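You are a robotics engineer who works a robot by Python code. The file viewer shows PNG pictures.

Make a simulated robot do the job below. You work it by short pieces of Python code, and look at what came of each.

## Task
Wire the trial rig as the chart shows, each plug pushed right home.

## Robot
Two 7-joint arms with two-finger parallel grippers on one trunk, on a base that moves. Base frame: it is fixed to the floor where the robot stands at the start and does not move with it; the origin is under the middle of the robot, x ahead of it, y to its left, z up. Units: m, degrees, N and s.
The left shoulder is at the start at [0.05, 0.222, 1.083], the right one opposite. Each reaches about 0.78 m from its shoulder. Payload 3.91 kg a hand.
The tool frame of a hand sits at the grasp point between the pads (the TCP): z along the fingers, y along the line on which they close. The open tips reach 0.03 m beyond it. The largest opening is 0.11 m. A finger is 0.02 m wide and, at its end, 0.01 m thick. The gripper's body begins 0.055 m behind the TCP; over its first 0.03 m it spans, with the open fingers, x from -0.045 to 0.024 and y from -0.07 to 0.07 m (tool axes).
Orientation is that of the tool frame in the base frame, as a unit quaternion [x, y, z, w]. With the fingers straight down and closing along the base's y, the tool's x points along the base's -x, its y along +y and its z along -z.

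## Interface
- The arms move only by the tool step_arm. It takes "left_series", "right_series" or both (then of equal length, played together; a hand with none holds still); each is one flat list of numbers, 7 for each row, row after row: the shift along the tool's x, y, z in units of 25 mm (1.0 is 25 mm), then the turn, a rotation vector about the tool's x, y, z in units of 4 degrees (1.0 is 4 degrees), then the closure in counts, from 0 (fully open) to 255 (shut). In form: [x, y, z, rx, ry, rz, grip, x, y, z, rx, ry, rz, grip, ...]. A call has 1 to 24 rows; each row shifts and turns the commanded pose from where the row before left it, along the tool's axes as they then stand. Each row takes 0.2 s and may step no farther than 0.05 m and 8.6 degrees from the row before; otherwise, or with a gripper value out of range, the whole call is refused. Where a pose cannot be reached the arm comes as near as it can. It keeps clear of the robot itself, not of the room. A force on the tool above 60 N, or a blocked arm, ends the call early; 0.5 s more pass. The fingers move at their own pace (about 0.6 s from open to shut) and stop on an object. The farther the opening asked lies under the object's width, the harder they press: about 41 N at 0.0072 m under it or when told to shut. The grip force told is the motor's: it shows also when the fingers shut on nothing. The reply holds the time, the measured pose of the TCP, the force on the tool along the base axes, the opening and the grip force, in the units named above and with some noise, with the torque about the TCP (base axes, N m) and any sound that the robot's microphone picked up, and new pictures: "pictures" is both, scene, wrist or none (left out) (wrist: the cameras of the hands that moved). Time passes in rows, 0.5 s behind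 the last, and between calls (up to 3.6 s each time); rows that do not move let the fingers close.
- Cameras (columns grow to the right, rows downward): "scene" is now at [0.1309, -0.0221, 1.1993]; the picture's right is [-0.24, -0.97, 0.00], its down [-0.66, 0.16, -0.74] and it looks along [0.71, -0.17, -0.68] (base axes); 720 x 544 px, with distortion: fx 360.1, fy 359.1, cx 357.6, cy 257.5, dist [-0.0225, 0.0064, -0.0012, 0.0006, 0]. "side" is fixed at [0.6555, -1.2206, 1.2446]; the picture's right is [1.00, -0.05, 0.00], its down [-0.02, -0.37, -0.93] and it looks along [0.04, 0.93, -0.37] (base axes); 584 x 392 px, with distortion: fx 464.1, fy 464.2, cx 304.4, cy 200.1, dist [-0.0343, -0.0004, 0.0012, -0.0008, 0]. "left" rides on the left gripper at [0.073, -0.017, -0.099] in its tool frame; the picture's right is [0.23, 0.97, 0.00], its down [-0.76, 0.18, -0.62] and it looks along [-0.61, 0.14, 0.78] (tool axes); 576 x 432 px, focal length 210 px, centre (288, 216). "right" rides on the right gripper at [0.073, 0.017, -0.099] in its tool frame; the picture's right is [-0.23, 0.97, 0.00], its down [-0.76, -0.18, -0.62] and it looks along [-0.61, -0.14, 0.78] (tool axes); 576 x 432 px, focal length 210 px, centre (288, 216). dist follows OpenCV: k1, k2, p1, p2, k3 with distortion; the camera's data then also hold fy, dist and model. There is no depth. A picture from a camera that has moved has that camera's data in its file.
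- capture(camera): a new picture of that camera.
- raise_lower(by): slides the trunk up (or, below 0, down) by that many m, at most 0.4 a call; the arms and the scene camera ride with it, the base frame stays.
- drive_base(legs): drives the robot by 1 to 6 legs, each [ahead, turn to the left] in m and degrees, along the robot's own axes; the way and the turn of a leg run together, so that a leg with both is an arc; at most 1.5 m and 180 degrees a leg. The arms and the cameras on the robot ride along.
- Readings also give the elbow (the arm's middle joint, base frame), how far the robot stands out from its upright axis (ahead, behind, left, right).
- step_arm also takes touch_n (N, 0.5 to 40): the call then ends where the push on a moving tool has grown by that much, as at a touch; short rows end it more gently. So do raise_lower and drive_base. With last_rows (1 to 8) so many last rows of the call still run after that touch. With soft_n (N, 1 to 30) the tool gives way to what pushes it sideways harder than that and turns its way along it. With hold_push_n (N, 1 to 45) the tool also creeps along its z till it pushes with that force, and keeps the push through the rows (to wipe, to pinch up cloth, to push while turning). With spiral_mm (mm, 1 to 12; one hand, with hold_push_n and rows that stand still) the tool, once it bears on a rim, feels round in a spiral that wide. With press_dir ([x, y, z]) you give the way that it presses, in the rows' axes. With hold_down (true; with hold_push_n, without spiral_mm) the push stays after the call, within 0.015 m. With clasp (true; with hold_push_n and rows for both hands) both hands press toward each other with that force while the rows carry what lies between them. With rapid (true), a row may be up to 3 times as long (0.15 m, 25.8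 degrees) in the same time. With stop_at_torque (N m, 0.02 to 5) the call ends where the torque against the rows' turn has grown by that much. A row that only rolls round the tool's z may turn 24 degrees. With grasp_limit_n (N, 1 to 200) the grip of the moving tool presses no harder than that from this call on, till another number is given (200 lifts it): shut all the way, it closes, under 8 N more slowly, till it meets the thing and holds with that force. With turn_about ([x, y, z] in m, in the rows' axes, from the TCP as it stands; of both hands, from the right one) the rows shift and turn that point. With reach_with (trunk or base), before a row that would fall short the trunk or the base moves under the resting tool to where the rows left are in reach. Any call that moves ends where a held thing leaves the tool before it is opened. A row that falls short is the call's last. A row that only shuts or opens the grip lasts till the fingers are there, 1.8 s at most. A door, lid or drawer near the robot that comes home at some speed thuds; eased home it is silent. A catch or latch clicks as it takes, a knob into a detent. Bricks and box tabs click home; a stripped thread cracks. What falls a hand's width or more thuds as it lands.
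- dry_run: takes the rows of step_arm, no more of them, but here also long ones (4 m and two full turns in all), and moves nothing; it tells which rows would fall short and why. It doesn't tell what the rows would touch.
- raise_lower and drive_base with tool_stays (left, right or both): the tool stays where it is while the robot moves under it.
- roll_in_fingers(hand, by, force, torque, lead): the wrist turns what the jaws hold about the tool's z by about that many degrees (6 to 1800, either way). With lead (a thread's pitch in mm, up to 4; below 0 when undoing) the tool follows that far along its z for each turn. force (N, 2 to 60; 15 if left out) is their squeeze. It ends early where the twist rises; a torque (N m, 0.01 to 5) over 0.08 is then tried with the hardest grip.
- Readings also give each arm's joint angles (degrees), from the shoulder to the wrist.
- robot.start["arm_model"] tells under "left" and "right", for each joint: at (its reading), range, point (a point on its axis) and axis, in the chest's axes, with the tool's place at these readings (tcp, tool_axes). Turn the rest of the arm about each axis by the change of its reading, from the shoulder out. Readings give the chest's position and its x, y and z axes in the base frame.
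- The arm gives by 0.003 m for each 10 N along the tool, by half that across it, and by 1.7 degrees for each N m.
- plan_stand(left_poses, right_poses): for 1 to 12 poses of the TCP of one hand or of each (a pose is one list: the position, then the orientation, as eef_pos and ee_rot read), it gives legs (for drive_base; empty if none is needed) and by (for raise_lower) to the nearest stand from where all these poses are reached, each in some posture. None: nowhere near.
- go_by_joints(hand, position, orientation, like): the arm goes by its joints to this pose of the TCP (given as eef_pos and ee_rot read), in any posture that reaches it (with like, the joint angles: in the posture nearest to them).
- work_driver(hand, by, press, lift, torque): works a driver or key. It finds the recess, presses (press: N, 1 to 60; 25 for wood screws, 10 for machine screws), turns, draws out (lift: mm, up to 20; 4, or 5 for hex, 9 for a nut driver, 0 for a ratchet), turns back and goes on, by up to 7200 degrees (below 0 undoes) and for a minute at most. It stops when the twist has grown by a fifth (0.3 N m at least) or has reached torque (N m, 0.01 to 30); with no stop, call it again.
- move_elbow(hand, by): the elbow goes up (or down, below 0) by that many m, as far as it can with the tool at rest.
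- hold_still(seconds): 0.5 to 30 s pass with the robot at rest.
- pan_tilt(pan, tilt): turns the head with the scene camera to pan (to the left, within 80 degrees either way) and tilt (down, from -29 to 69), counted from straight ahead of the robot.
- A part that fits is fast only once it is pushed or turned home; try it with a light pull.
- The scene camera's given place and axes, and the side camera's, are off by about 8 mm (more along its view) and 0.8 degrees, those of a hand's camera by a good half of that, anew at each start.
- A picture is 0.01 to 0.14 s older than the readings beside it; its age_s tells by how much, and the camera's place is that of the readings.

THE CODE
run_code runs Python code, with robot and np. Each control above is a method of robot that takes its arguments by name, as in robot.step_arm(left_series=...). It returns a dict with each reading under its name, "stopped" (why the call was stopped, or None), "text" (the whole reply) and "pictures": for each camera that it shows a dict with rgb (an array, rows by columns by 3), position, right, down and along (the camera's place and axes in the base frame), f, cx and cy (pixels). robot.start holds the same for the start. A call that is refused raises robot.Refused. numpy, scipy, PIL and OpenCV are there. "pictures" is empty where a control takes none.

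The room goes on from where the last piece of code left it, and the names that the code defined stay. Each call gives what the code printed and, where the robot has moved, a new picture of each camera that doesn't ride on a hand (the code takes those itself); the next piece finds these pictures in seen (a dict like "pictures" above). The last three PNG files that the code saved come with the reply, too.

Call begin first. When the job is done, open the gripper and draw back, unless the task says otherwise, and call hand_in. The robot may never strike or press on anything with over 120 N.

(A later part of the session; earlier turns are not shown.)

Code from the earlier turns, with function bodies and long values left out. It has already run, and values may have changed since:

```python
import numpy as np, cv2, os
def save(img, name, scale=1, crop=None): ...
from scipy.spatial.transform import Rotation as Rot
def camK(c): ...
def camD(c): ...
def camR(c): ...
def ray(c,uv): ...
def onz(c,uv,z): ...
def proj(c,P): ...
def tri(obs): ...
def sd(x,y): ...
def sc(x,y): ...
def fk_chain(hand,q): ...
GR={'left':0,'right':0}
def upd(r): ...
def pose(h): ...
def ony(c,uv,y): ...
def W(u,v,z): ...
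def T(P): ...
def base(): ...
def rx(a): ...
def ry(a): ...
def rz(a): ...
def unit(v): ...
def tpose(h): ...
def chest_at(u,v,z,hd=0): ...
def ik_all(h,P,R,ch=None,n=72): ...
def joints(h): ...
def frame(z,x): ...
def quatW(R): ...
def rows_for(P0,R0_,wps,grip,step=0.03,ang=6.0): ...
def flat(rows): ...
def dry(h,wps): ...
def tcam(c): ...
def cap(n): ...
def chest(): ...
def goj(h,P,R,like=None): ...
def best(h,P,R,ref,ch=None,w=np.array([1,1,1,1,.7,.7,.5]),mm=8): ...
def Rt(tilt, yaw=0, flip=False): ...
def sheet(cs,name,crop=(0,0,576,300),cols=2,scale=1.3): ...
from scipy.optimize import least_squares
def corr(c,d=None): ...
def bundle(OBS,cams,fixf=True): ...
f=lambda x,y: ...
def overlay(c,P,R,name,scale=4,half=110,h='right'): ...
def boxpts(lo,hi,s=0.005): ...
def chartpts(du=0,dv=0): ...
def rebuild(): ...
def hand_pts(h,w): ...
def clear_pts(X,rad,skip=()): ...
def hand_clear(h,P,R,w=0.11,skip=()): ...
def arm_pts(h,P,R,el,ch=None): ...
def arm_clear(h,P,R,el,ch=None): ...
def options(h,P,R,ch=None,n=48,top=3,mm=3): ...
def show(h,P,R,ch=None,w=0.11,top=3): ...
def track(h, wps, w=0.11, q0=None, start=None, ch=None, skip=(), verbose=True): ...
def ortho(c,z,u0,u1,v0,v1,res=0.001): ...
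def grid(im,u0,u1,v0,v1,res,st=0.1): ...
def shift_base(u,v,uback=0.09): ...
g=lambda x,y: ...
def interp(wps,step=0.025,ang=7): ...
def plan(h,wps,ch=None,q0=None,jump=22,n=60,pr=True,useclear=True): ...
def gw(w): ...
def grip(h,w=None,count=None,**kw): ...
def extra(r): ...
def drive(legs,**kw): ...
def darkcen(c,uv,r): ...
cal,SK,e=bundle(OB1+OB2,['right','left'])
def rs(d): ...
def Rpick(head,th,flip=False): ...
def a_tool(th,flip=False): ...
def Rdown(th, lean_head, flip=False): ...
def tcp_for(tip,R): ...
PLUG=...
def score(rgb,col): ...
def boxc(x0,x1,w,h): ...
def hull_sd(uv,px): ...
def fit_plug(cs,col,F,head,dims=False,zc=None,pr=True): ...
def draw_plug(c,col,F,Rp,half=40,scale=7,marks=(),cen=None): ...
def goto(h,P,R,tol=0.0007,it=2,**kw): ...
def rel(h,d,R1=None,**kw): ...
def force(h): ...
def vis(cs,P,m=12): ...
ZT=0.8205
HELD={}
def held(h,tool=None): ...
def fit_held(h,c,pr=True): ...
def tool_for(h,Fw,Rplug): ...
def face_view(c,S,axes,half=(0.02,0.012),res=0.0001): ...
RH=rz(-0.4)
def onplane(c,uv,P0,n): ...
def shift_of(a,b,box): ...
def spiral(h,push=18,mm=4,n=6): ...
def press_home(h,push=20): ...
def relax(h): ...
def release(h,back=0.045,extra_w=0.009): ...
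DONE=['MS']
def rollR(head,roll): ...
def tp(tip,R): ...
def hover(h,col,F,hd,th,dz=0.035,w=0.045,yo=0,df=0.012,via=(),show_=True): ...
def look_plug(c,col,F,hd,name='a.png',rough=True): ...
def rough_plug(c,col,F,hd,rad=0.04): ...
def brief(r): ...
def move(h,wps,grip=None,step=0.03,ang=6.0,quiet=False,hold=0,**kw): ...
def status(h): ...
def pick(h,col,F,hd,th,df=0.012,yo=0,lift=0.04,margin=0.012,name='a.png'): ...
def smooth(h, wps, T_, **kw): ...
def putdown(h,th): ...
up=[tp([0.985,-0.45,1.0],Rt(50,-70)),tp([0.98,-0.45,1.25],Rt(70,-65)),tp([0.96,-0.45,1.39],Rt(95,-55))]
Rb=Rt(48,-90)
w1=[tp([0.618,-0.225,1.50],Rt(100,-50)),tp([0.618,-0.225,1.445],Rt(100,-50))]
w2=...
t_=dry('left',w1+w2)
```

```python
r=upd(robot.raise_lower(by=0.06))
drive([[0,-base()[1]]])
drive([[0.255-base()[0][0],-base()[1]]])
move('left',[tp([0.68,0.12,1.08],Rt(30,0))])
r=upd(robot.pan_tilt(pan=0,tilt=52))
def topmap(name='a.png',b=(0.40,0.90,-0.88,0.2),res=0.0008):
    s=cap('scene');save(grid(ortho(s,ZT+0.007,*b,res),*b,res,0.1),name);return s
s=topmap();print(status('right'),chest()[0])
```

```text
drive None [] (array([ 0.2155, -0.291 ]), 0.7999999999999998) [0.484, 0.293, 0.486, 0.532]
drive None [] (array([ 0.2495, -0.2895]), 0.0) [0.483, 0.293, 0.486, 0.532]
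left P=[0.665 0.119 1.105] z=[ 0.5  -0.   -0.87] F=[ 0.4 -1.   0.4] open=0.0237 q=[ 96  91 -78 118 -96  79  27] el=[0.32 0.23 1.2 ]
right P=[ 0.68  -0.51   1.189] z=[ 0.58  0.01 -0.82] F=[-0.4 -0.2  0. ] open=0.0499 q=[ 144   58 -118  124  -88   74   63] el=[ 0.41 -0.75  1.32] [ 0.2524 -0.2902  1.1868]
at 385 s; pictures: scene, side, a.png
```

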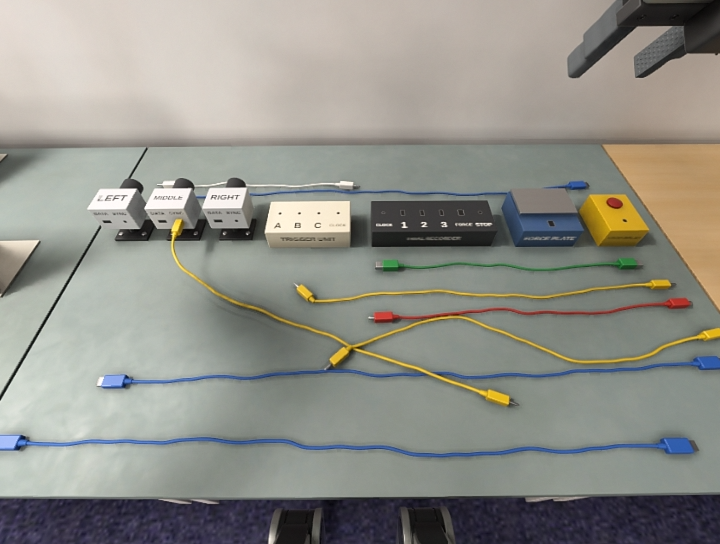

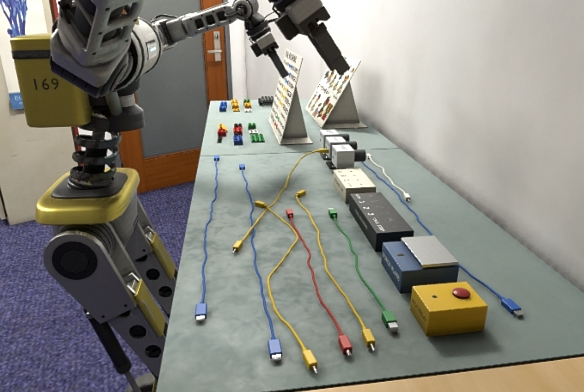

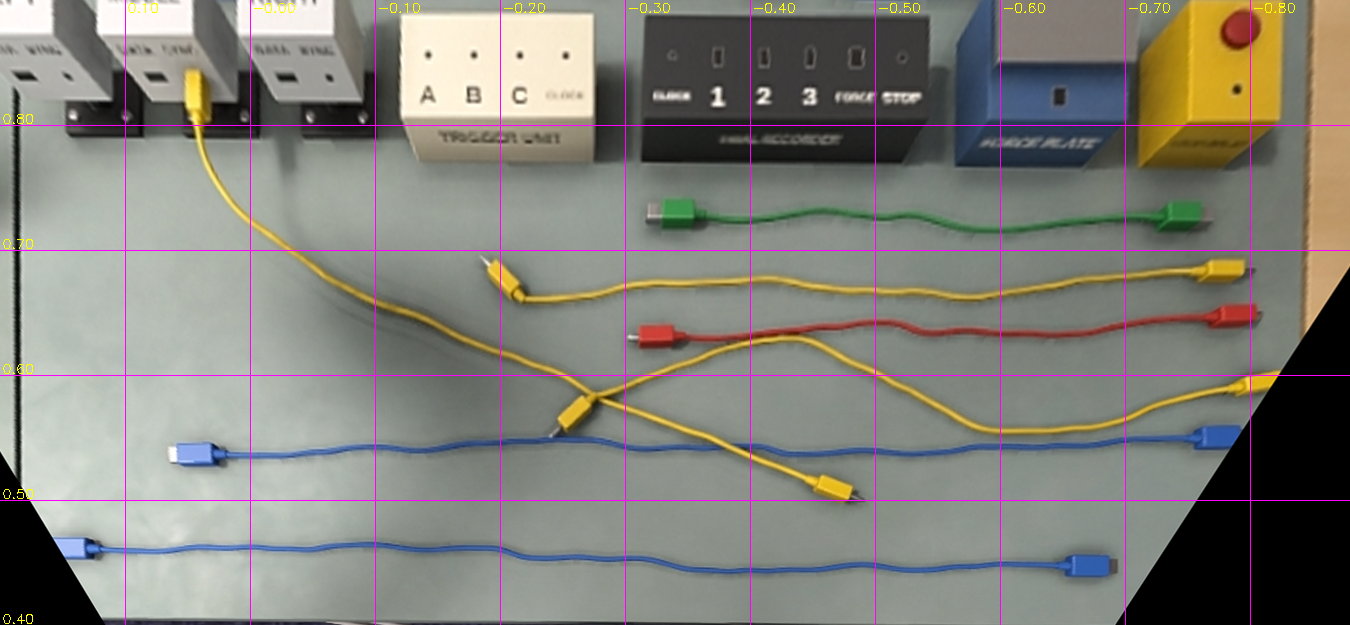

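```python
th=40
F,hd=np.array([0.688,-0.191,0.8265]),43
R1_=Rt(th,hd)
o=plan('left',[tpose('left'),tp([0.68,-0.15,0.95],R1_),tp([0.68,-0.2,0.83],R1_),tp([0.70,-0.15,0.9],R1_),tp([0.74,-0.085,0.88],Rt(th,0)),tp([0.78,-0.085,0.875],Rt(th,0))],q0=joints('left'))
c=hover('left','yellow',F,hd,th,via=[tp([0.68,-0.15,0.95],R1_)])
F,hd=look_plug(c,'yellow',F,hd)
```

```text
broken at 0 [0.6649 0.1186 1.1051]
  track hand 0.035 table arm 0.172 table margin 0 jump 73 q [  68.   15.  -98.  105. -143.  112.  132.]
left P=[ 0.667 -0.212  0.886] z=[ 0.47  0.44 -0.77] F=[-0.4 -0.8 -1.1] open=0.0445 q=[  86   10 -116  105 -126   98  145] el=[ 0.6  -0.03  1.15]
plug yellow [ 0.6874 -0.195   0.8265] head 46.0 rms 0.147
at 389 s; pictures: scene, side, a.png
```

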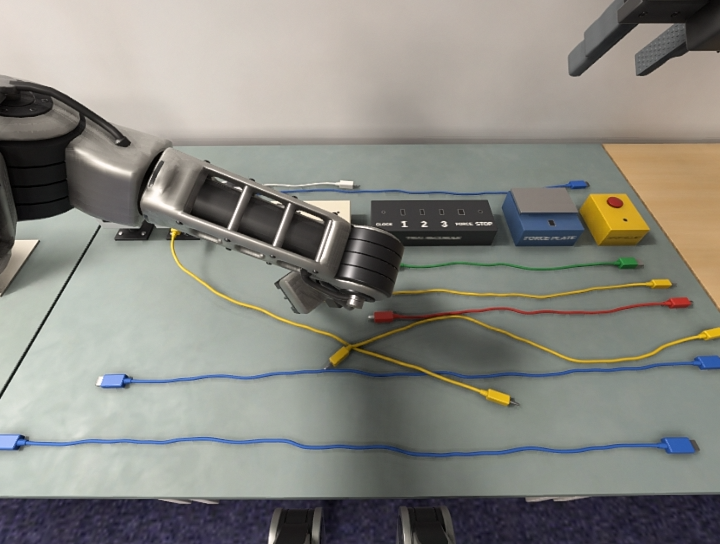

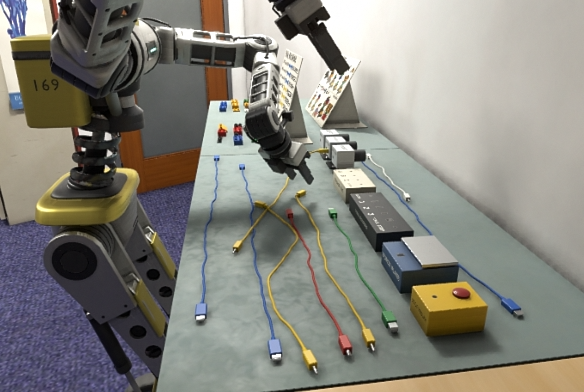

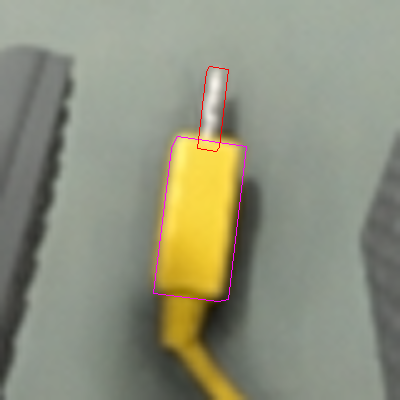

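```python
def fit6(cs,col,F,Rp,pr=True):
    g_=PLUG[col];cs=[corr(c) for c in cs];x=np.zeros(6)
    def geo(x):
        R_=Rp@Rot.from_rotvec(x[3:]).as_matrix();o=F+x[:3]
        return boxc(-g_['L'],0,g_['W']-0.0003,g_['H']-0.0003)@R_.T+o,np.vstack([boxc(-g_['L'],-g_['L'],0.007,0.006),boxc(-g_['L']-0.01,-g_['L']-0.01,0.005,0.004)])@R_.T+o,boxc(-g_['L']-0.03,-g_['L']-0.008,0.016,0.016)@R_.T+o
    for sig,band in((1.5,9),(0.8,5),(0.45,3.5)):
        data=[]
        for c in cs:
            B,S_,C_=geo(x);uv=proj(c,B);lo=np.maximum((uv.min(0)-band-8).astype(int),0);hi=np.minimum((uv.max(0)+band+9).astype(int),c['rgb'].shape[1::-1])
            Y,X=np.mgrid[lo[1]:hi[1],lo[0]:hi[0]];px=np.c_[X.ravel(),Y.ravel()]+0.5
            sc_=score(c['rgb'],col)[Y,X].ravel();sd_=np.minimum(hull_sd(uv,px),hull_sd(proj(c,S_),px));keep=(sd_<band)&(hull_sd(proj(c,C_),px)>0)
            fg=np.percentile(sc_[sd_<0],60);bg=np.median(sc_[(sd_>band/2)&keep]);m=np.clip(((sc_-bg)/(fg-bg)-0.5)*1.6+0.5,0,1);data.append((c,px[keep],m[keep]))
        def res(y):
            B,S_,_=geo(y-1);return np.concatenate([1/(1+np.exp(np.clip(np.minimum(hull_sd(proj(c,B),px),hull_sd(proj(c,S_),px))/sig,-30,30)))-m for c,px,m in data]+[(y[3:]-1)*2])
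        s=least_squares(res,x+1,x_scale=[.001]*3+[.04]*3,diff_step=1e-5);x=s.x-1
    R_=Rp@Rot.from_rotvec(x[3:]).as_matrix()
    if pr: print('fit6',F+x[:3],'yaw,pitch(down+),roll',Rot.from_matrix(R_).as_euler('ZYX',degrees=True).round(1),'rms',round(float(np.sqrt((s.fun**2).mean())),3))
    return F+x[:3],R_
cs=[c];P0,R0_=tpose('left');grip('left',0.09)
side=rz(hd)[:,1]
for d_ in (side*0.05+[0,0,0.0],-side*0.04+[0,0,0.0]):
    move('left',[(P0+d_-0.01*rz(hd)[:,0],R0_)],hold=2,quiet=True);cs.append(cap('left'))
move('left',[(P0,R0_)],quiet=True)
F6,R6=fit6(cs,'yellow',F,rz(hd))
sheet([draw_plug(c_,'yellow',F6,R6,36,5,cen=F-0.012*rz(hd)[:,0]) for c_ in cs],'a.png',cols=3,scale=1)
```

```text
grip left 0.0896 0.0 [ 0.2 -0.2  0.6]
fit6 [ 0.6876 -0.1952  0.8245] yaw,pitch(down+),roll [45.3  5.6 -1.3] rms 0.129
at 392 s; pictures: scene, side, a.png
```

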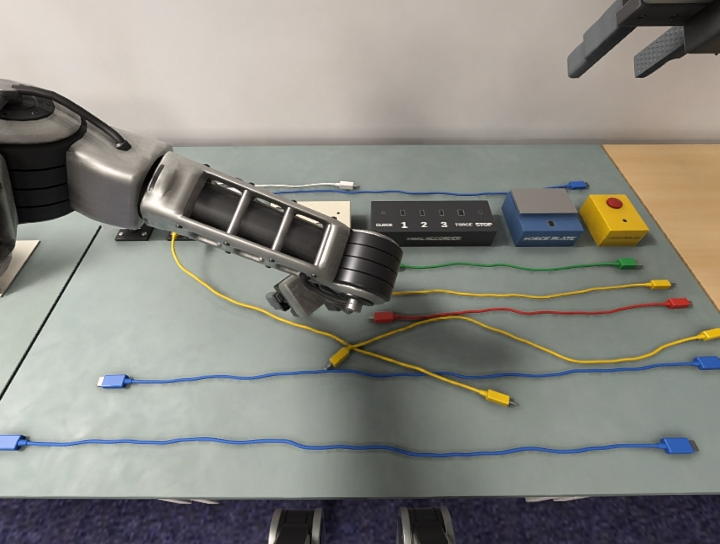

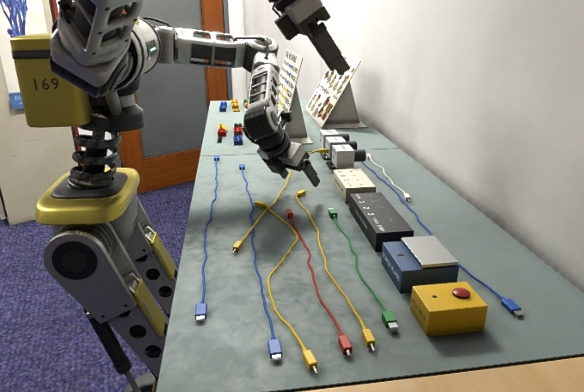

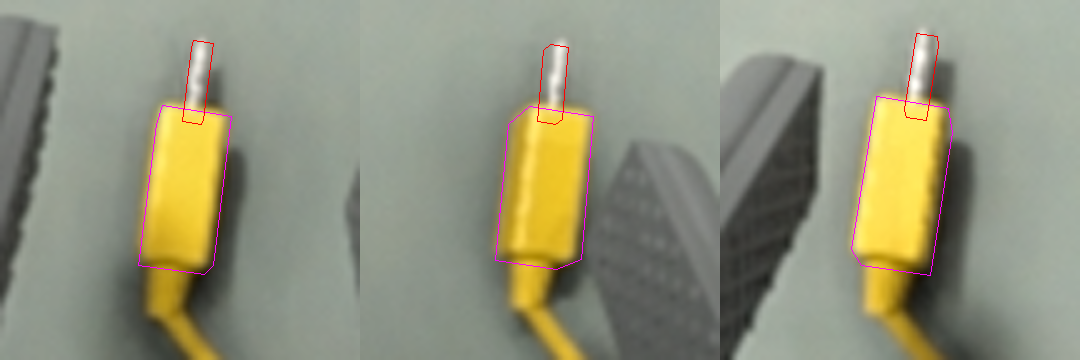

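```python
pick('left','yellow',F,hd,th,name=None)
HELD['left']['R']=HELD['left']['R']@ry(3);HELD['left']['F']=HELD['left']['F']+Rt(th,0).T@[0,0,-0.0005]
UF=0.7925   # the cameras' rear faces
def cam_approach(h,sock,via=(),name='a.png'):
    H=HELD[h];col=H['col'];tl=PLUG[col]['tl'];S=SK[sock].copy();S[0]-=0.0015;S[2]=0.8735
    wps=list(via)+[tool_for(h,S-RH[:,0]*(tl+0.04)+[0,0,0.02],RH),tool_for(h,S-RH[:,0]*(tl+0.008),RH)]
    tr=track(h,wps,w=PLUG[col]['W']);assert tr is not None and tr[0][0]>0.005
    move(h,wps,step=0.02,ang=5,hold=2)
    return cam_look(h,sock,name)
def cam_look(h,sock,name='a.png'):
    H=HELD[h];col=H['col'];tl=PLUG[col]['tl'];S=SK[sock].copy();S[0]-=0.0015;S[2]=0.8735
    c=cap(h);H['F']=fit_held(h,c);Fw,Rw=held(h)
    uv=darkcen(c,proj(corr(c),S)[0],5 if col=='yellow' else 12);Sz=onplane(c,uv,S,np.array([0,0,1.]))
    tip=Fw+Rw[:,0]*tl;print('socket',Sz,'nominal',S,'tip',tip,'axis',Rw[:,0].round(3))
    if name: save(draw_plug(c,col,Fw,Rw,42,7,marks=[Sz],cen=Fw+Rw[:,0]*0.01),name)
    return Sz
Sz=cam_approach('left','RSY')
```

```text
! stopped in row 8 (left hand): touch []
  touch at 0.8202 [1.2 0.2 0.2]
plug yellow [ 0.6869 -0.1961  0.8265] head 45.8 rms 0.217 
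grip left 0.0109 40.8 [-0.4  0.7  1.8]
held shift along,side (mm) [-0.4  0.8] rms 0.137
  in tool [ 0.0091 -0.0008  0.0388]
  track hand 0.027 camR arm 0.177 table margin 7 jump 8 q [ 100.   45. -134.  117. -156.   54.  107.]
left P=[ 0.736 -0.085  0.895] z=[ 0.68 -0.01 -0.73] F=[-0.3 -0.7 -0.3] open=0.0109 q=[  92   49 -125  117 -156   56  100] el=[0.51 0.15 1.18]
held shift along,side (mm) [-0.4  0.7] rms 0.115
socket [ 0.7918 -0.0844  0.8735] nominal [ 0.7914 -0.0849  0.8735] tip [ 0.7824 -0.084   0.8719] axis [ 1.    -0.006 -0.   ]
at 403 s; pictures: scene, side, a.png
```

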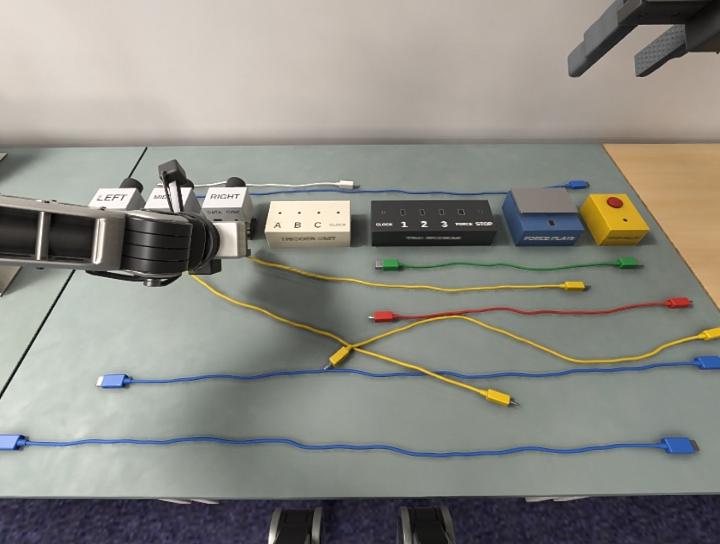

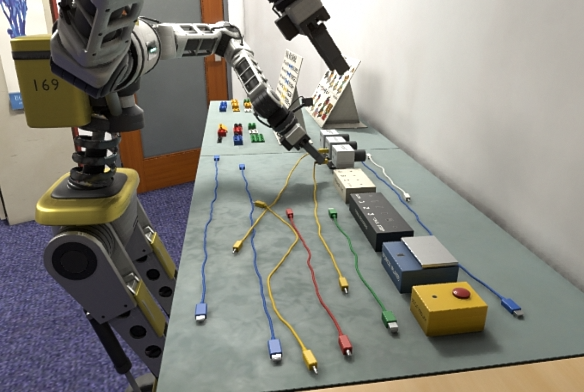

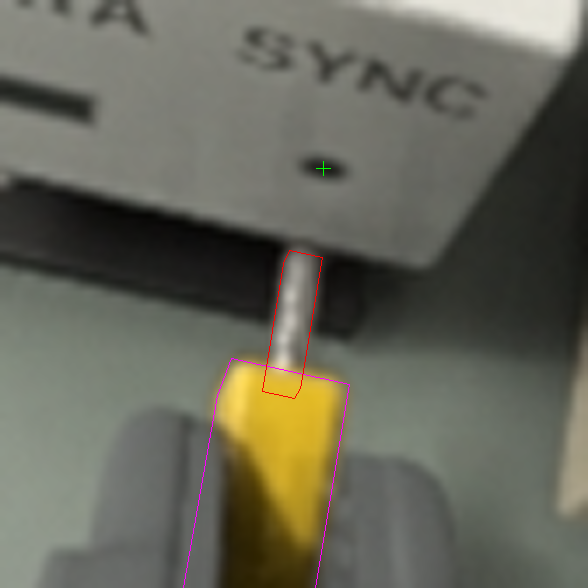

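```python
def spiral(h,push=18,mm=4,n=6):
    a_=HELD[h]['R'][:,0]
    r=upd(robot.step_arm(**{h+'_series':flat([[0]*6+[GR[h]]]*n)},hold_push_n=push,spiral_mm=mm,press_dir=a_.tolist()))
    Fw,Rw=held(h);print('spiral',brief(r),'| face',Fw,'F',force(h).round(1),'open',r[h+'_opening']);return r
def snapped(r): return any('heard' in l and ('snap' in l or 'click' in l) for l in extra(r))
def insert(h,S,push=18,mm=4,gap=0.003):
    Fw,Rw=held(h);a_=Rw[:,0];tip=Fw+a_*PLUG[HELD[h]['col']]['tl']
    rel(h,S-a_*gap-tip,step=0.003,touch_n=6)
    r=spiral(h,push,mm)
    print('  body face short of the socket face by',round((S-held(h)[0])@a_*1000,1),'mm');return r
r=insert('left',Sz)
c=cap('left');save(draw_plug(c,'yellow',*held('left'),35,7),'a.png')
```

```text
spiral ('stopped in row 6 (left hand): it sank and bears again, or is held from two sides', ['the left tool went since the first touch: [0.0109, 0.0016, 0.0032]', 'heard: snap']) | face [ 0.7911 -0.0854  0.8742] F [-2.4  1.8  2.3] open 0.0108
  body face short of the socket face by 0.7 mm
at 409 s; pictures: scene, side, a.png
```

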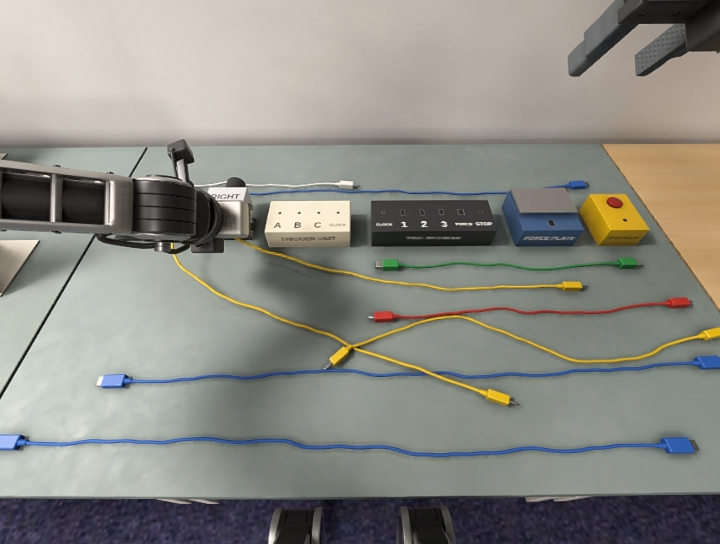

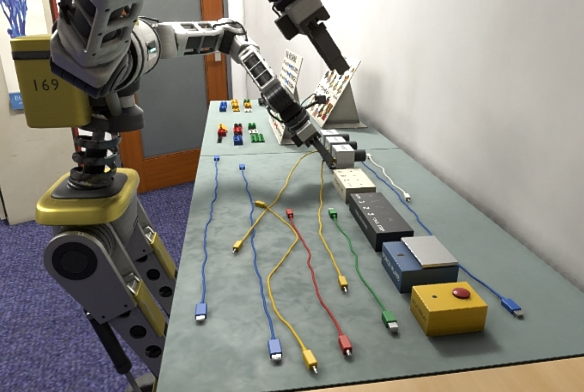

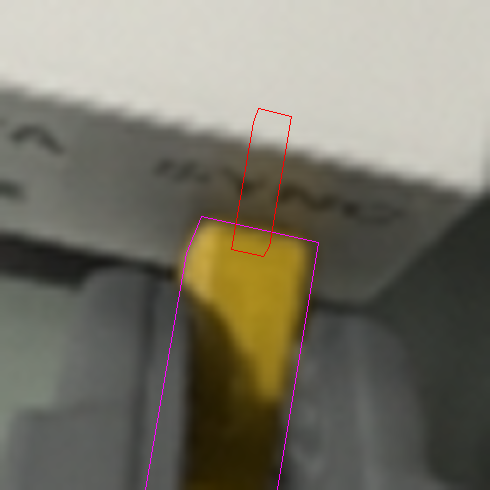

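```python
release('left');DONE.append('RSY')
move('left',[tp([0.68,-0.05,1.02],Rt(35,-10))],grip=gw(0.045))
def path_top(F,hd,th,S,lean,mid=None):
    Ra=Rt(th,hd);Rb=Rdown(th,lean);tipg=np.array(F)-0.012*rz(hd)[:,0]
    return [tp(tipg+[0,0,0.05],Ra),tp(tipg,Ra),tp(tipg+[0,0,0.10],Ra),tp(mid if mid is not None else [0.72,S[1]-0.1,0.98],Rb),tp(S+[0,0,0.06],Rb),tp(S+[0,0,0.012],Rb)]
for h,hd_,lean in (('right',-113,90),('right',-95,90),('right',-95,60),('left',-113,0),('left',-113,30),('left',-113,50)):
    print(h,hd_,lean,end='');plan(h,path_top([0.506,-0.479,0.8265],hd_,50,SK['A'],lean))
```

```text
grip left 0.0209 0.2 [ 0.2  0.1 -0.6]
left P=[ 0.661 -0.045  1.046] z=[ 0.57 -0.11 -0.82] F=[-0.3  0.9  0.4] open=0.0446 q=[ 121   74 -120  137 -114   63   59] el=[0.39 0.21 1.23]
right -113 90  plan cost 14.3 margin 13 arm (0.10941327413103863, 'table') start [  94.    8. -128.  107.  107.  -97.   27.] end [ 73. -10. -83.  25. 111. -59. -69.]
right -95 90  plan cost 14.6 margin 13 arm (0.10941327413103863, 'table') start [  95.    2. -131.  115.   99.  -96.   24.] end [ 70. -10. -72.  25.  99. -62. -68.]
right -95 60  plan cost 11.3 margin 14 arm (0.10941327413103863, 'table') start [  95.    2. -131.  115.   99.  -96.   24.] end [ 73.   3. -91.  60.  77. -40.  -2.]
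left -113 0  plan cost 8.3 margin 23 arm (0.10941327413103863, 'table') start [  74.   10. -107.  101.  -82.   29.  -36.] end [  88.   33. -116.   99. -141.   56.  -89.]
left -113 30  plan cost 8.2 margin 21 arm (0.10941327413103863, 'table') start [ 65.  12. -97. 101. -90.  38. -35.] end [  95.   15. -126.   88. -125.   70.  -61.]
left -113 50  plan cost 8.4 margin 18 arm (0.10941327413103863, 'table') start [ 61.  12. -92. 101. -94.  43. -35.] end [  94.    6. -127.   74. -111.   77.  -52.]
at 415 s; pictures: scene, side
```

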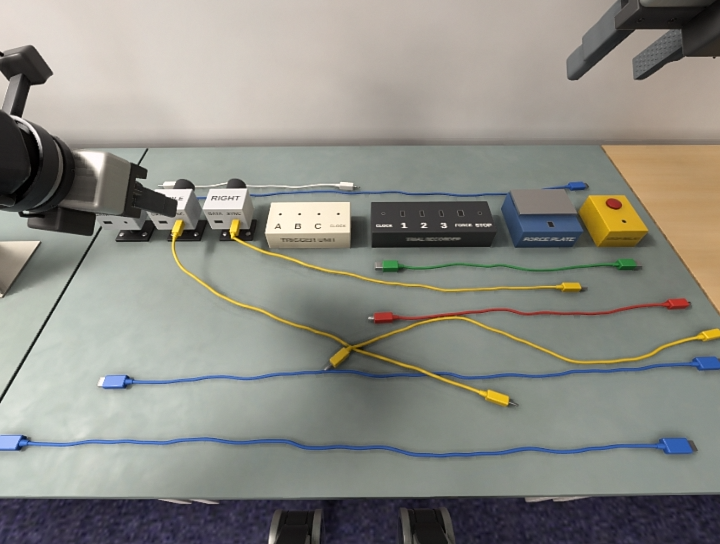

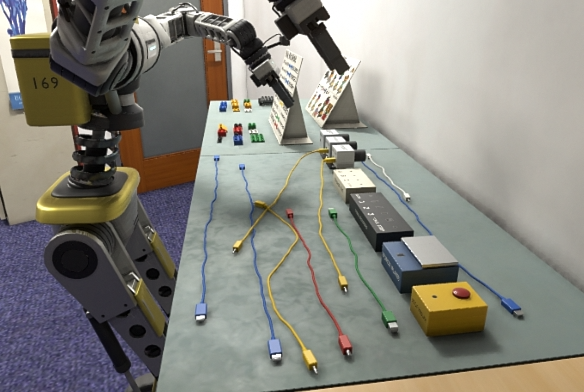

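```python
th=50;F,hd=np.array([0.506,-0.479,0.8265]),-113
Pq,Rq=tp([0.58,-0.55,1.0],Rt(35,-100))
b=best('right',Pq,Rq,[105,15,-125,115,100,-95,25]);print(b)
goj('right',Pq,Rq,b[0])
c=hover('right','yellow',F,hd,th)
F,hd=look_plug(c,'yellow',F,hd)
```

```text
(array([ 120.0279,   36.3196, -125.1581,  123.6987,  100.7358,  -99.0573,   -2.624 ]), array([ 0.5247, -0.6757,  1.3022]), np.float64(15.942705930388541))
goj None [] right P=[ 0.583 -0.533  1.024] z=[-0.1  -0.57 -0.82] F=[ 0.1 -0.2  0.3] open=0.0499 q=[ 121   36 -125  124  101  -99   -3] el=[ 0.52 -0.67  1.3 ]
  track hand 0.035 table arm 0.146 table margin 11 jump 4 q [  97.    4. -135.  106.  110.  -89.   24.]
right P=[ 0.519 -0.447  0.884] z=[-0.3  -0.7  -0.64] F=[0.2 0.6 0.8] open=0.0446 q=[  93    8 -129  107  106  -96   26] el=[ 0.6  -0.54  1.19]
plug yellow [ 0.5072 -0.4813  0.8265] head -111.5 rms 0.095
at 421 s; pictures: scene, side, a.png
```

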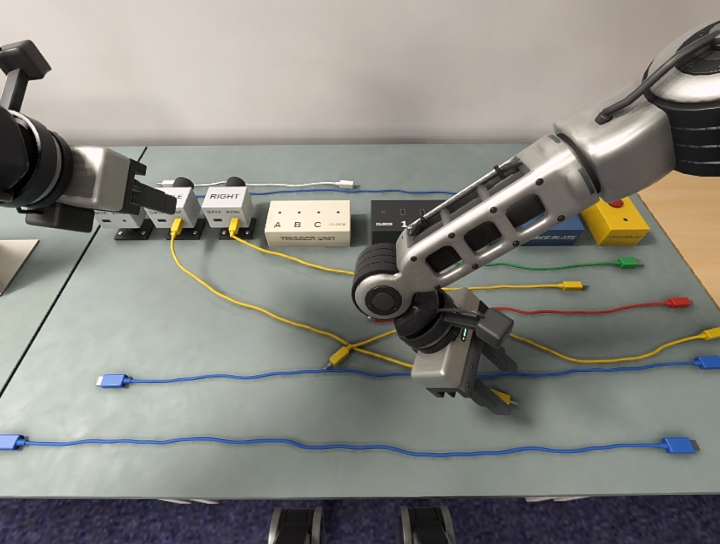

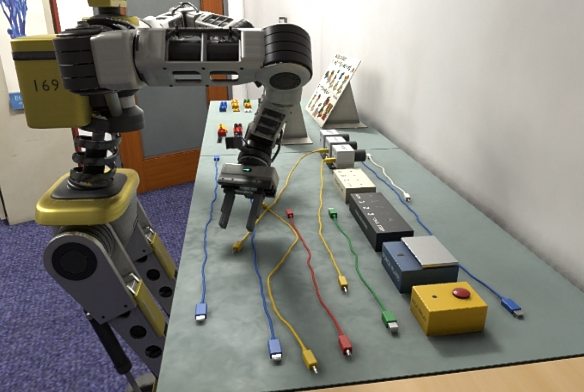

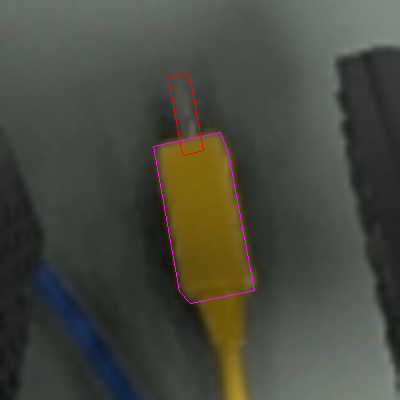

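```python
pick('right','yellow',F,hd,th,lift=0.03)
wps=[tool_for('right',[0.46,-0.445,0.89],rz(-115)),tool_for('right',[0.48,-0.44,0.99],rz(-110))]
tr=track('right',wps,w=0.012)
move('right',wps,step=0.012,touch_n=6)
```

```text
! stopped in row 9 (right hand): touch []
  touch at 0.8212 [ 0.2 -0.   0.1]
plug yellow [ 0.5079 -0.4815  0.8265] head -112.3 rms 0.123 
grip right 0.0112 41.0 [ 0.1 -0.1 -0.1]
held shift along,side (mm) [-1.  -1.9] rms 0.099
  in tool [0.0046 0.0019 0.04  ]
  track hand 0.039 table arm 0.149 table margin 13 jump 3 q [ 109.    4. -117.  116.  124. -102.   30.]
right P=[ 0.492 -0.409  1.012] z=[-0.26 -0.72 -0.65] F=[-0.  -0.2 -0.5] open=0.011 q=[ 110    4 -118  116  125 -102   30] el=[ 0.58 -0.52  1.28]
at 436 s; pictures: scene, side, a.png
```

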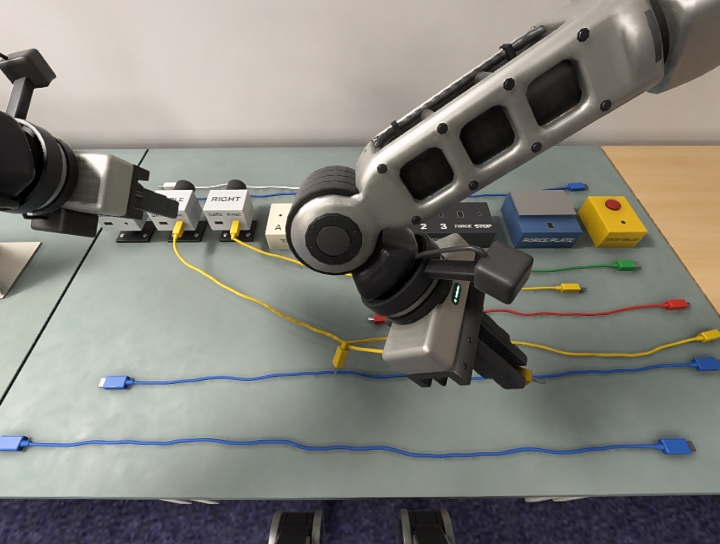

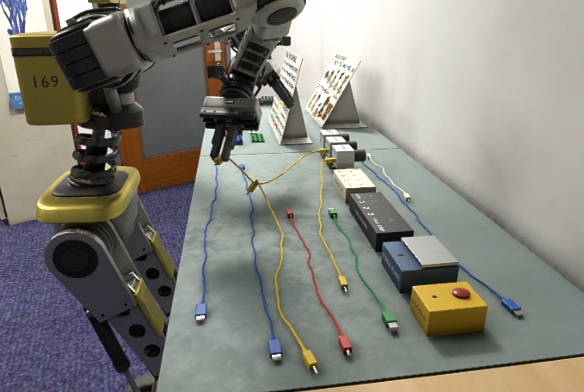

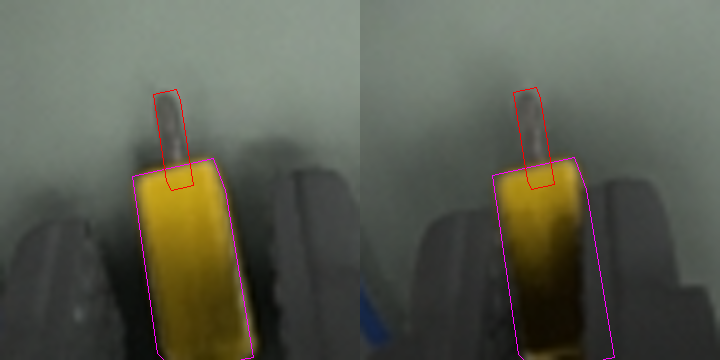

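```python
wps=[tool_for('right',[0.53,-0.385,1.13],rz(-100)@ry(-15))]
tr=track('right',wps,w=0.012)
move('right',wps,step=0.012,touch_n=4.5)
upd(robot.hold_still(seconds=1.5));None
```

```text
track hand 0.182 table arm 0.288 table margin 1 jump 8 q [ 141.  -20. -127.   94.  144. -114.   -7.]
  ! None ["right hand out of reach, approached as far as the arm can: row 13 (row 13: the arm would meet the robot's body; short by 0.004 m and 1.0 degrees)"]
right P=[ 0.539 -0.348  1.141] z=[-0.16 -0.89 -0.43] F=[ 0.4  0.3 -0.2] open=0.011 q=[ 139  -19 -126   94  143 -115   -5] el=[ 0.49 -0.4   1.39]
at 444 s; pictures: scene, side
```

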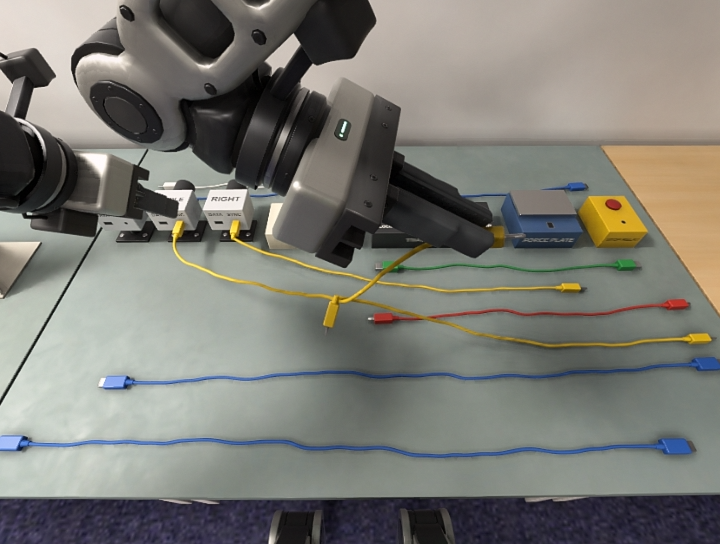

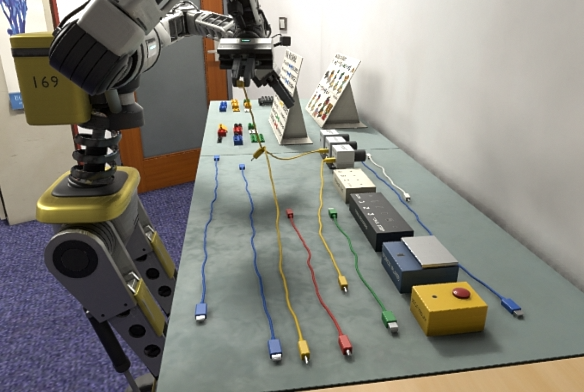

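```python
wps=[tool_for('right',[0.51,-0.44,0.97],rz(-105)),tool_for('right',[0.53,-0.47,0.89],rz(-105)),tool_for('right',[0.60,-0.50,0.86],rz(-100))]
tr=track('right',wps,w=0.012)
move('right',wps[:2],step=0.012,touch_n=5)
s=cap('side');save(s,'b.png',4,(200,150,360,280))
c=cap('scene');save(c,'a.png',3,(200,220,560,420))
```

```text
track hand 0.035 table arm 0.146 table margin 0 jump 4 q [ 104.   -4. -147.   96.  109.  -83.    2.]
right P=[ 0.538 -0.439  0.91 ] z=[-0.2  -0.74 -0.64] F=[ 1.1 -0.3 -0.4] open=0.011 q=[ 102    0 -134  107  110  -92   18] el=[ 0.6  -0.5   1.23]
at 455 s; pictures: scene, side, b.png, a.png
```

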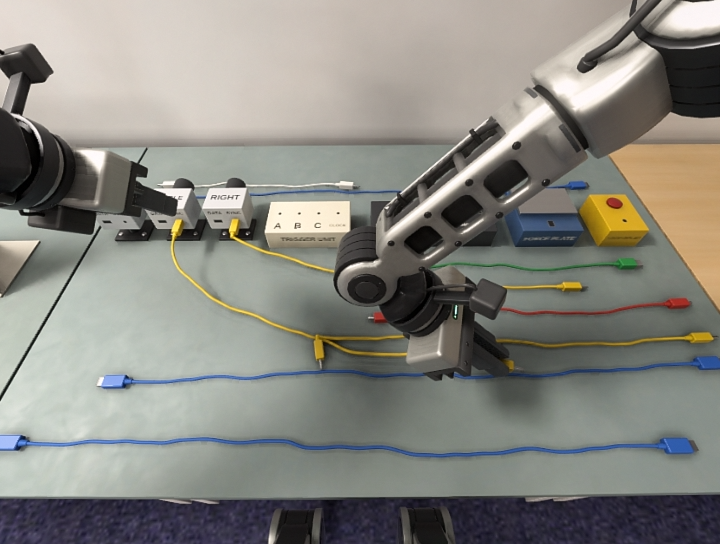

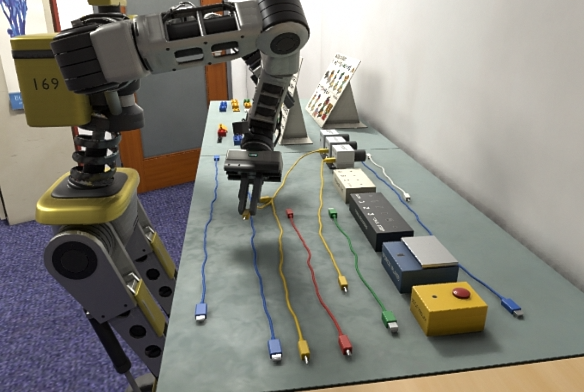

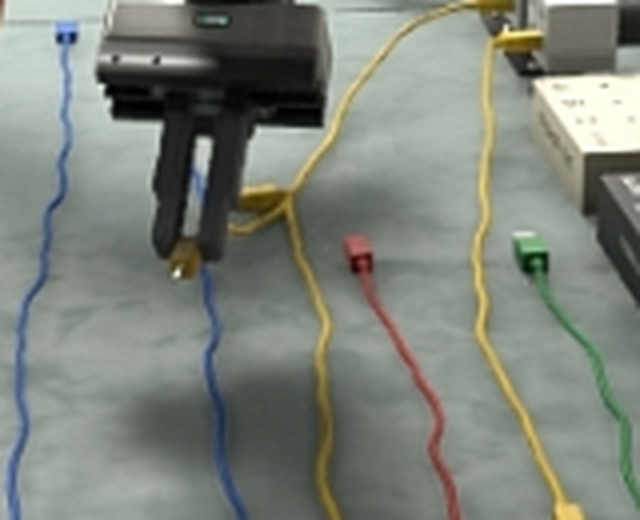

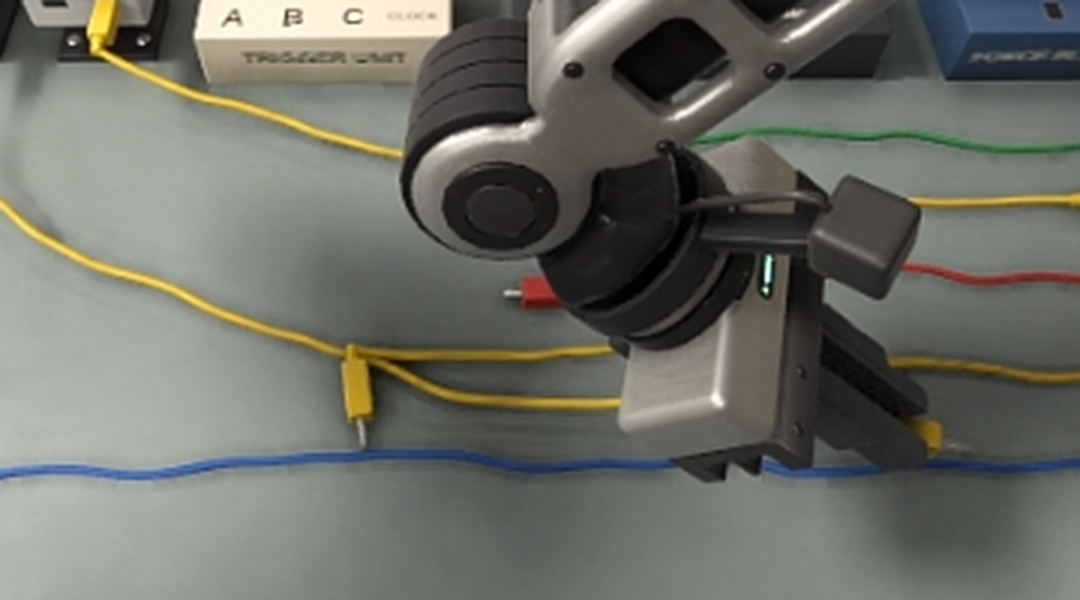

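```python
move('right',[tool_for('right',[0.503,-0.462,0.85],rz(-105))],step=0.01,quiet=True)
Y1=putdown('right',50);print(Y1)
move('right',[tp([0.55,-0.55,0.95],Rt(45,-100)),tp([0.60,-0.72,1.02],Rt(35,-90))])
s=cap('scene');F,hd=rough_plug(s,'yellow',[0.565,-0.228,0.8265],185);print(F,hd)
th=15;cen=F-0.013*rz(hd)[:,0]
Rv=Rt(th,hd-180)
wps=[tp([0.60,-0.15,0.96],Rt(20,0)),tp([cen[0],cen[1],0.865],Rv)]
track('left',wps,w=0.045);move('left',wps,grip=gw(0.05),hold=2)
c=cap('left');F,hd=look_plug(c,'yellow',F,hd,rough=False)
```

```text
! stopped in row 9 (right hand): touch []
grip right 0.0237 0.0 [ 0.5 -0.1 -0.4]
[ 0.5047 -0.4611  0.8275]
right P=[ 0.599 -0.703  1.042] z=[-0.   -0.57 -0.82] F=[ 0.6  0.  -0.8] open=0.0237 q=[ 132   71 -135  124   74 -105  -44] el=[ 0.39 -0.79  1.25]
[ 0.5726 -0.2324  0.8265] 177.62199953534724
  track hand 0.042 table arm 0.219 table margin 3 jump 6 q [  95.   21. -119.  127. -119.   70.  110.]
left P=[ 0.577 -0.231  0.895] z=[ 0.26 -0.01 -0.97] F=[ 0.4  0.5 -1. ] open=0.0498 q=[  96   21 -120  127 -118   70  111] el=[0.59 0.02 1.21]
plug yellow [ 0.5691 -0.2342  0.8265] head 186.0 rms 0.237
at 468 s; pictures: scene, side, a.png
```

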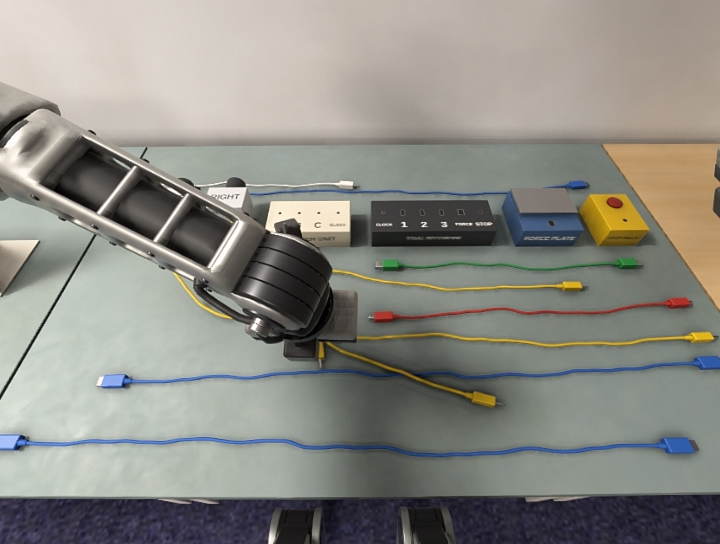

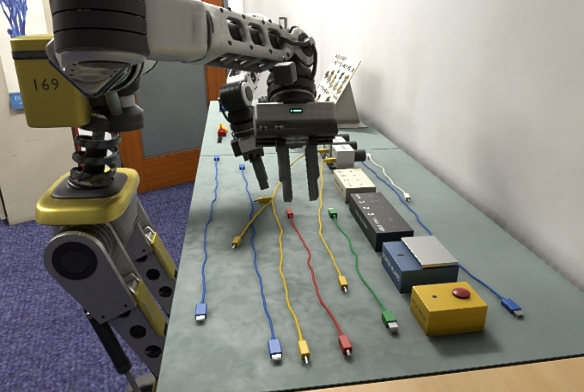

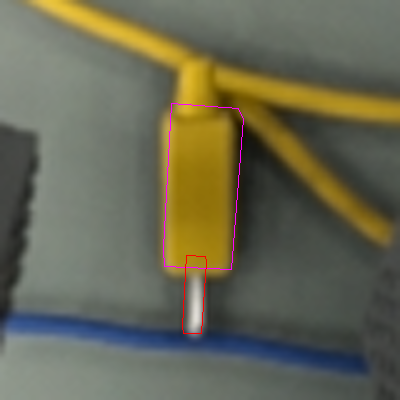

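```python
F=np.array([0.5685,-0.2335,0.8265]);hd=183
Rv=Rt(15,3);tip=F-0.009*rz(hd)[:,0];tip[2]=ZT+0.0026+0.018
move('left',[tp(tip,Rv)],grip=gw(0.026),step=0.01,quiet=True)
rel('left',[0,0,-0.011],step=0.003,touch_n=5)
rel('left',[0,0,-0.011],step=0.001,touch_n=4.5)
rel('left',[0,0,0.0015]);P,R=tpose('left');print((P+R@[-0.01,0,0.03]))
HELD['left']=dict(col='yellow',F=R.T@(F-P)*[1,0,1],R=R.T@rz(hd))
grip('left',count=255)
rel('left',[0.0,0,0.05],step=0.01)
c=cap('scene');save(c,'a.png',3,(200,220,560,420))
wps=[tool_for('left',[0.60,-0.24,0.89],rz(135)),tool_for('left',[0.61,-0.245,0.88],rz(85))]
track('left',wps,w=0.012);move('left',wps,step=0.012,touch_n=6)
```

```text
! stopped in row 9 (left hand): touch []
[ 0.568  -0.2339  0.8215]
grip left 0.0107 41.5 [ 0.  -0.7 -0.9]
  track hand 0.053 table arm 0.230 table margin 16 jump 8 q [ 100.   27. -121.  114.  -89.   47.  -13.]
left P=[ 0.611 -0.247  0.907] z=[-0.02 -0.26 -0.97] F=[-0.6 -0.7 -0.4] open=0.0107 q=[ 102   27 -122  114  -87   46  -13] el=[0.57 0.05 1.23]
at 479 s; pictures: scene, side, a.png
```

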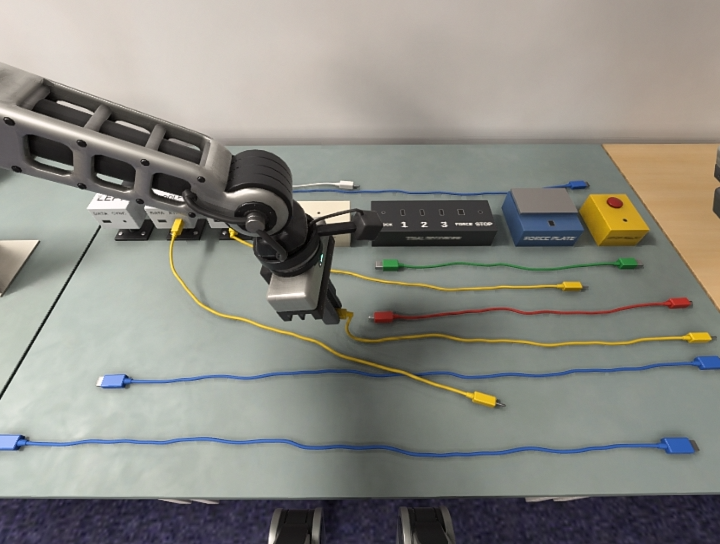

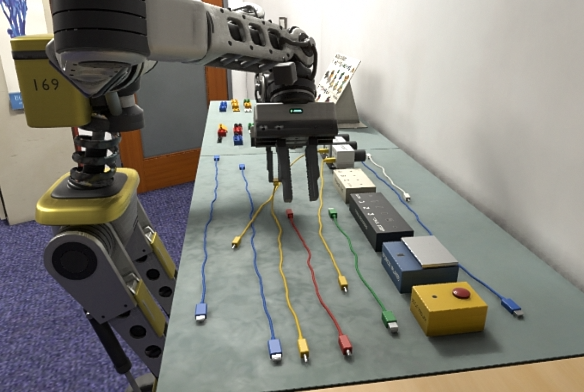

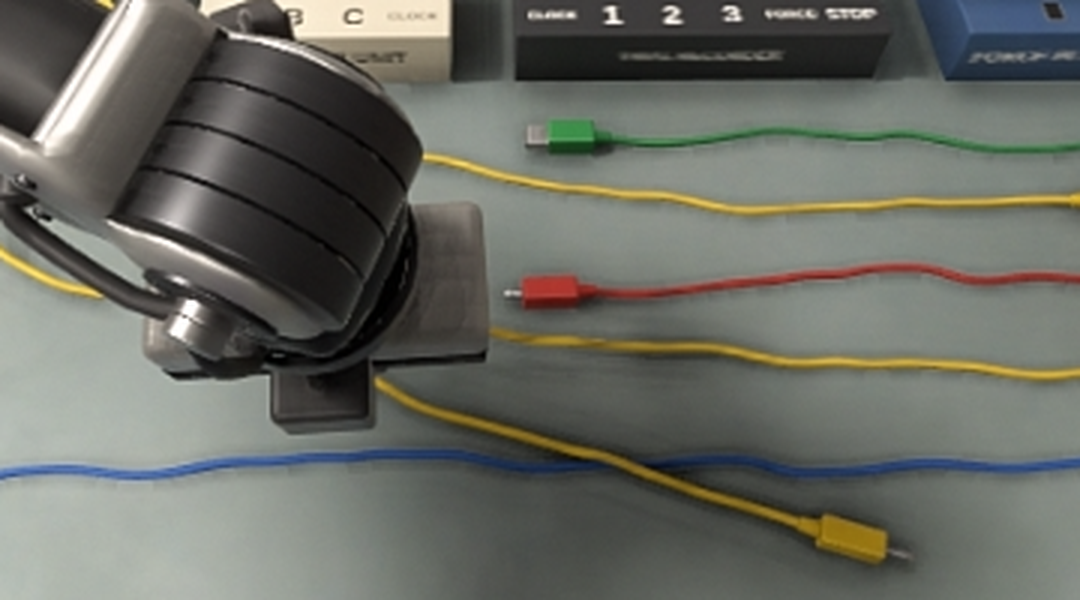

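```python
move('left',[tool_for('left',[0.648,-0.218,0.86],rz(75))],step=0.012,quiet=True)
Y3=putdown('left',15);print(Y3)
move('left',[tp([0.66,-0.1,1.0],Rt(25,-50)),tp([0.66,0.12,1.05],Rt(30,-20))])
th=50;F,hd=Y1.copy(),-105
c=hover('right','yellow',F,hd,th,via=[tp([0.55,-0.55,0.95],Rt(45,-100))])
F,hd=look_plug(c,'yellow',F,hd,name=None)
pick('right','yellow',F,hd,th,lift=0.04)
```

```text
! stopped in row 7 (left hand): touch []
grip left 0.0236 0.1 [-0.7  0.2  0.3]
[ 0.647  -0.2197  0.8278]
left P=[0.647 0.125 1.075] z=[ 0.47 -0.17 -0.87] F=[ 0.4 -0.1  0.8] open=0.0236 q=[ 125   98 -111  116  -87   75   -1] el=[0.29 0.23 1.17]
  track hand 0.035 table arm 0.146 table margin 8 jump 6 q [  84.    8. -120.  107.   97. -107.   27.]
right P=[ 0.515 -0.425  0.883] z=[-0.2  -0.74 -0.64] F=[ 0.5  0.  -1. ] open=0.0446 q=[  87    6 -124  106  100 -103   27] el=[ 0.6  -0.52  1.16]
plug yellow [ 0.5052 -0.4645  0.8265] head -109.2 rms 0.106 
  ! stopped in row 9 (right hand): touch []
  touch at 0.8205 [ 0.4 -0.   0.7]
plug yellow [ 0.5064 -0.4625  0.8265] head -108.8 rms 0.122 
grip right 0.0108 41.0 [ 0.3 -0.1  0.8]
held shift along,side (mm) [ 0.1 -0.7] rms 0.117
  in tool [0.0057 0.0007 0.0401]
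at 501 s; pictures: scene, side, a.png
```

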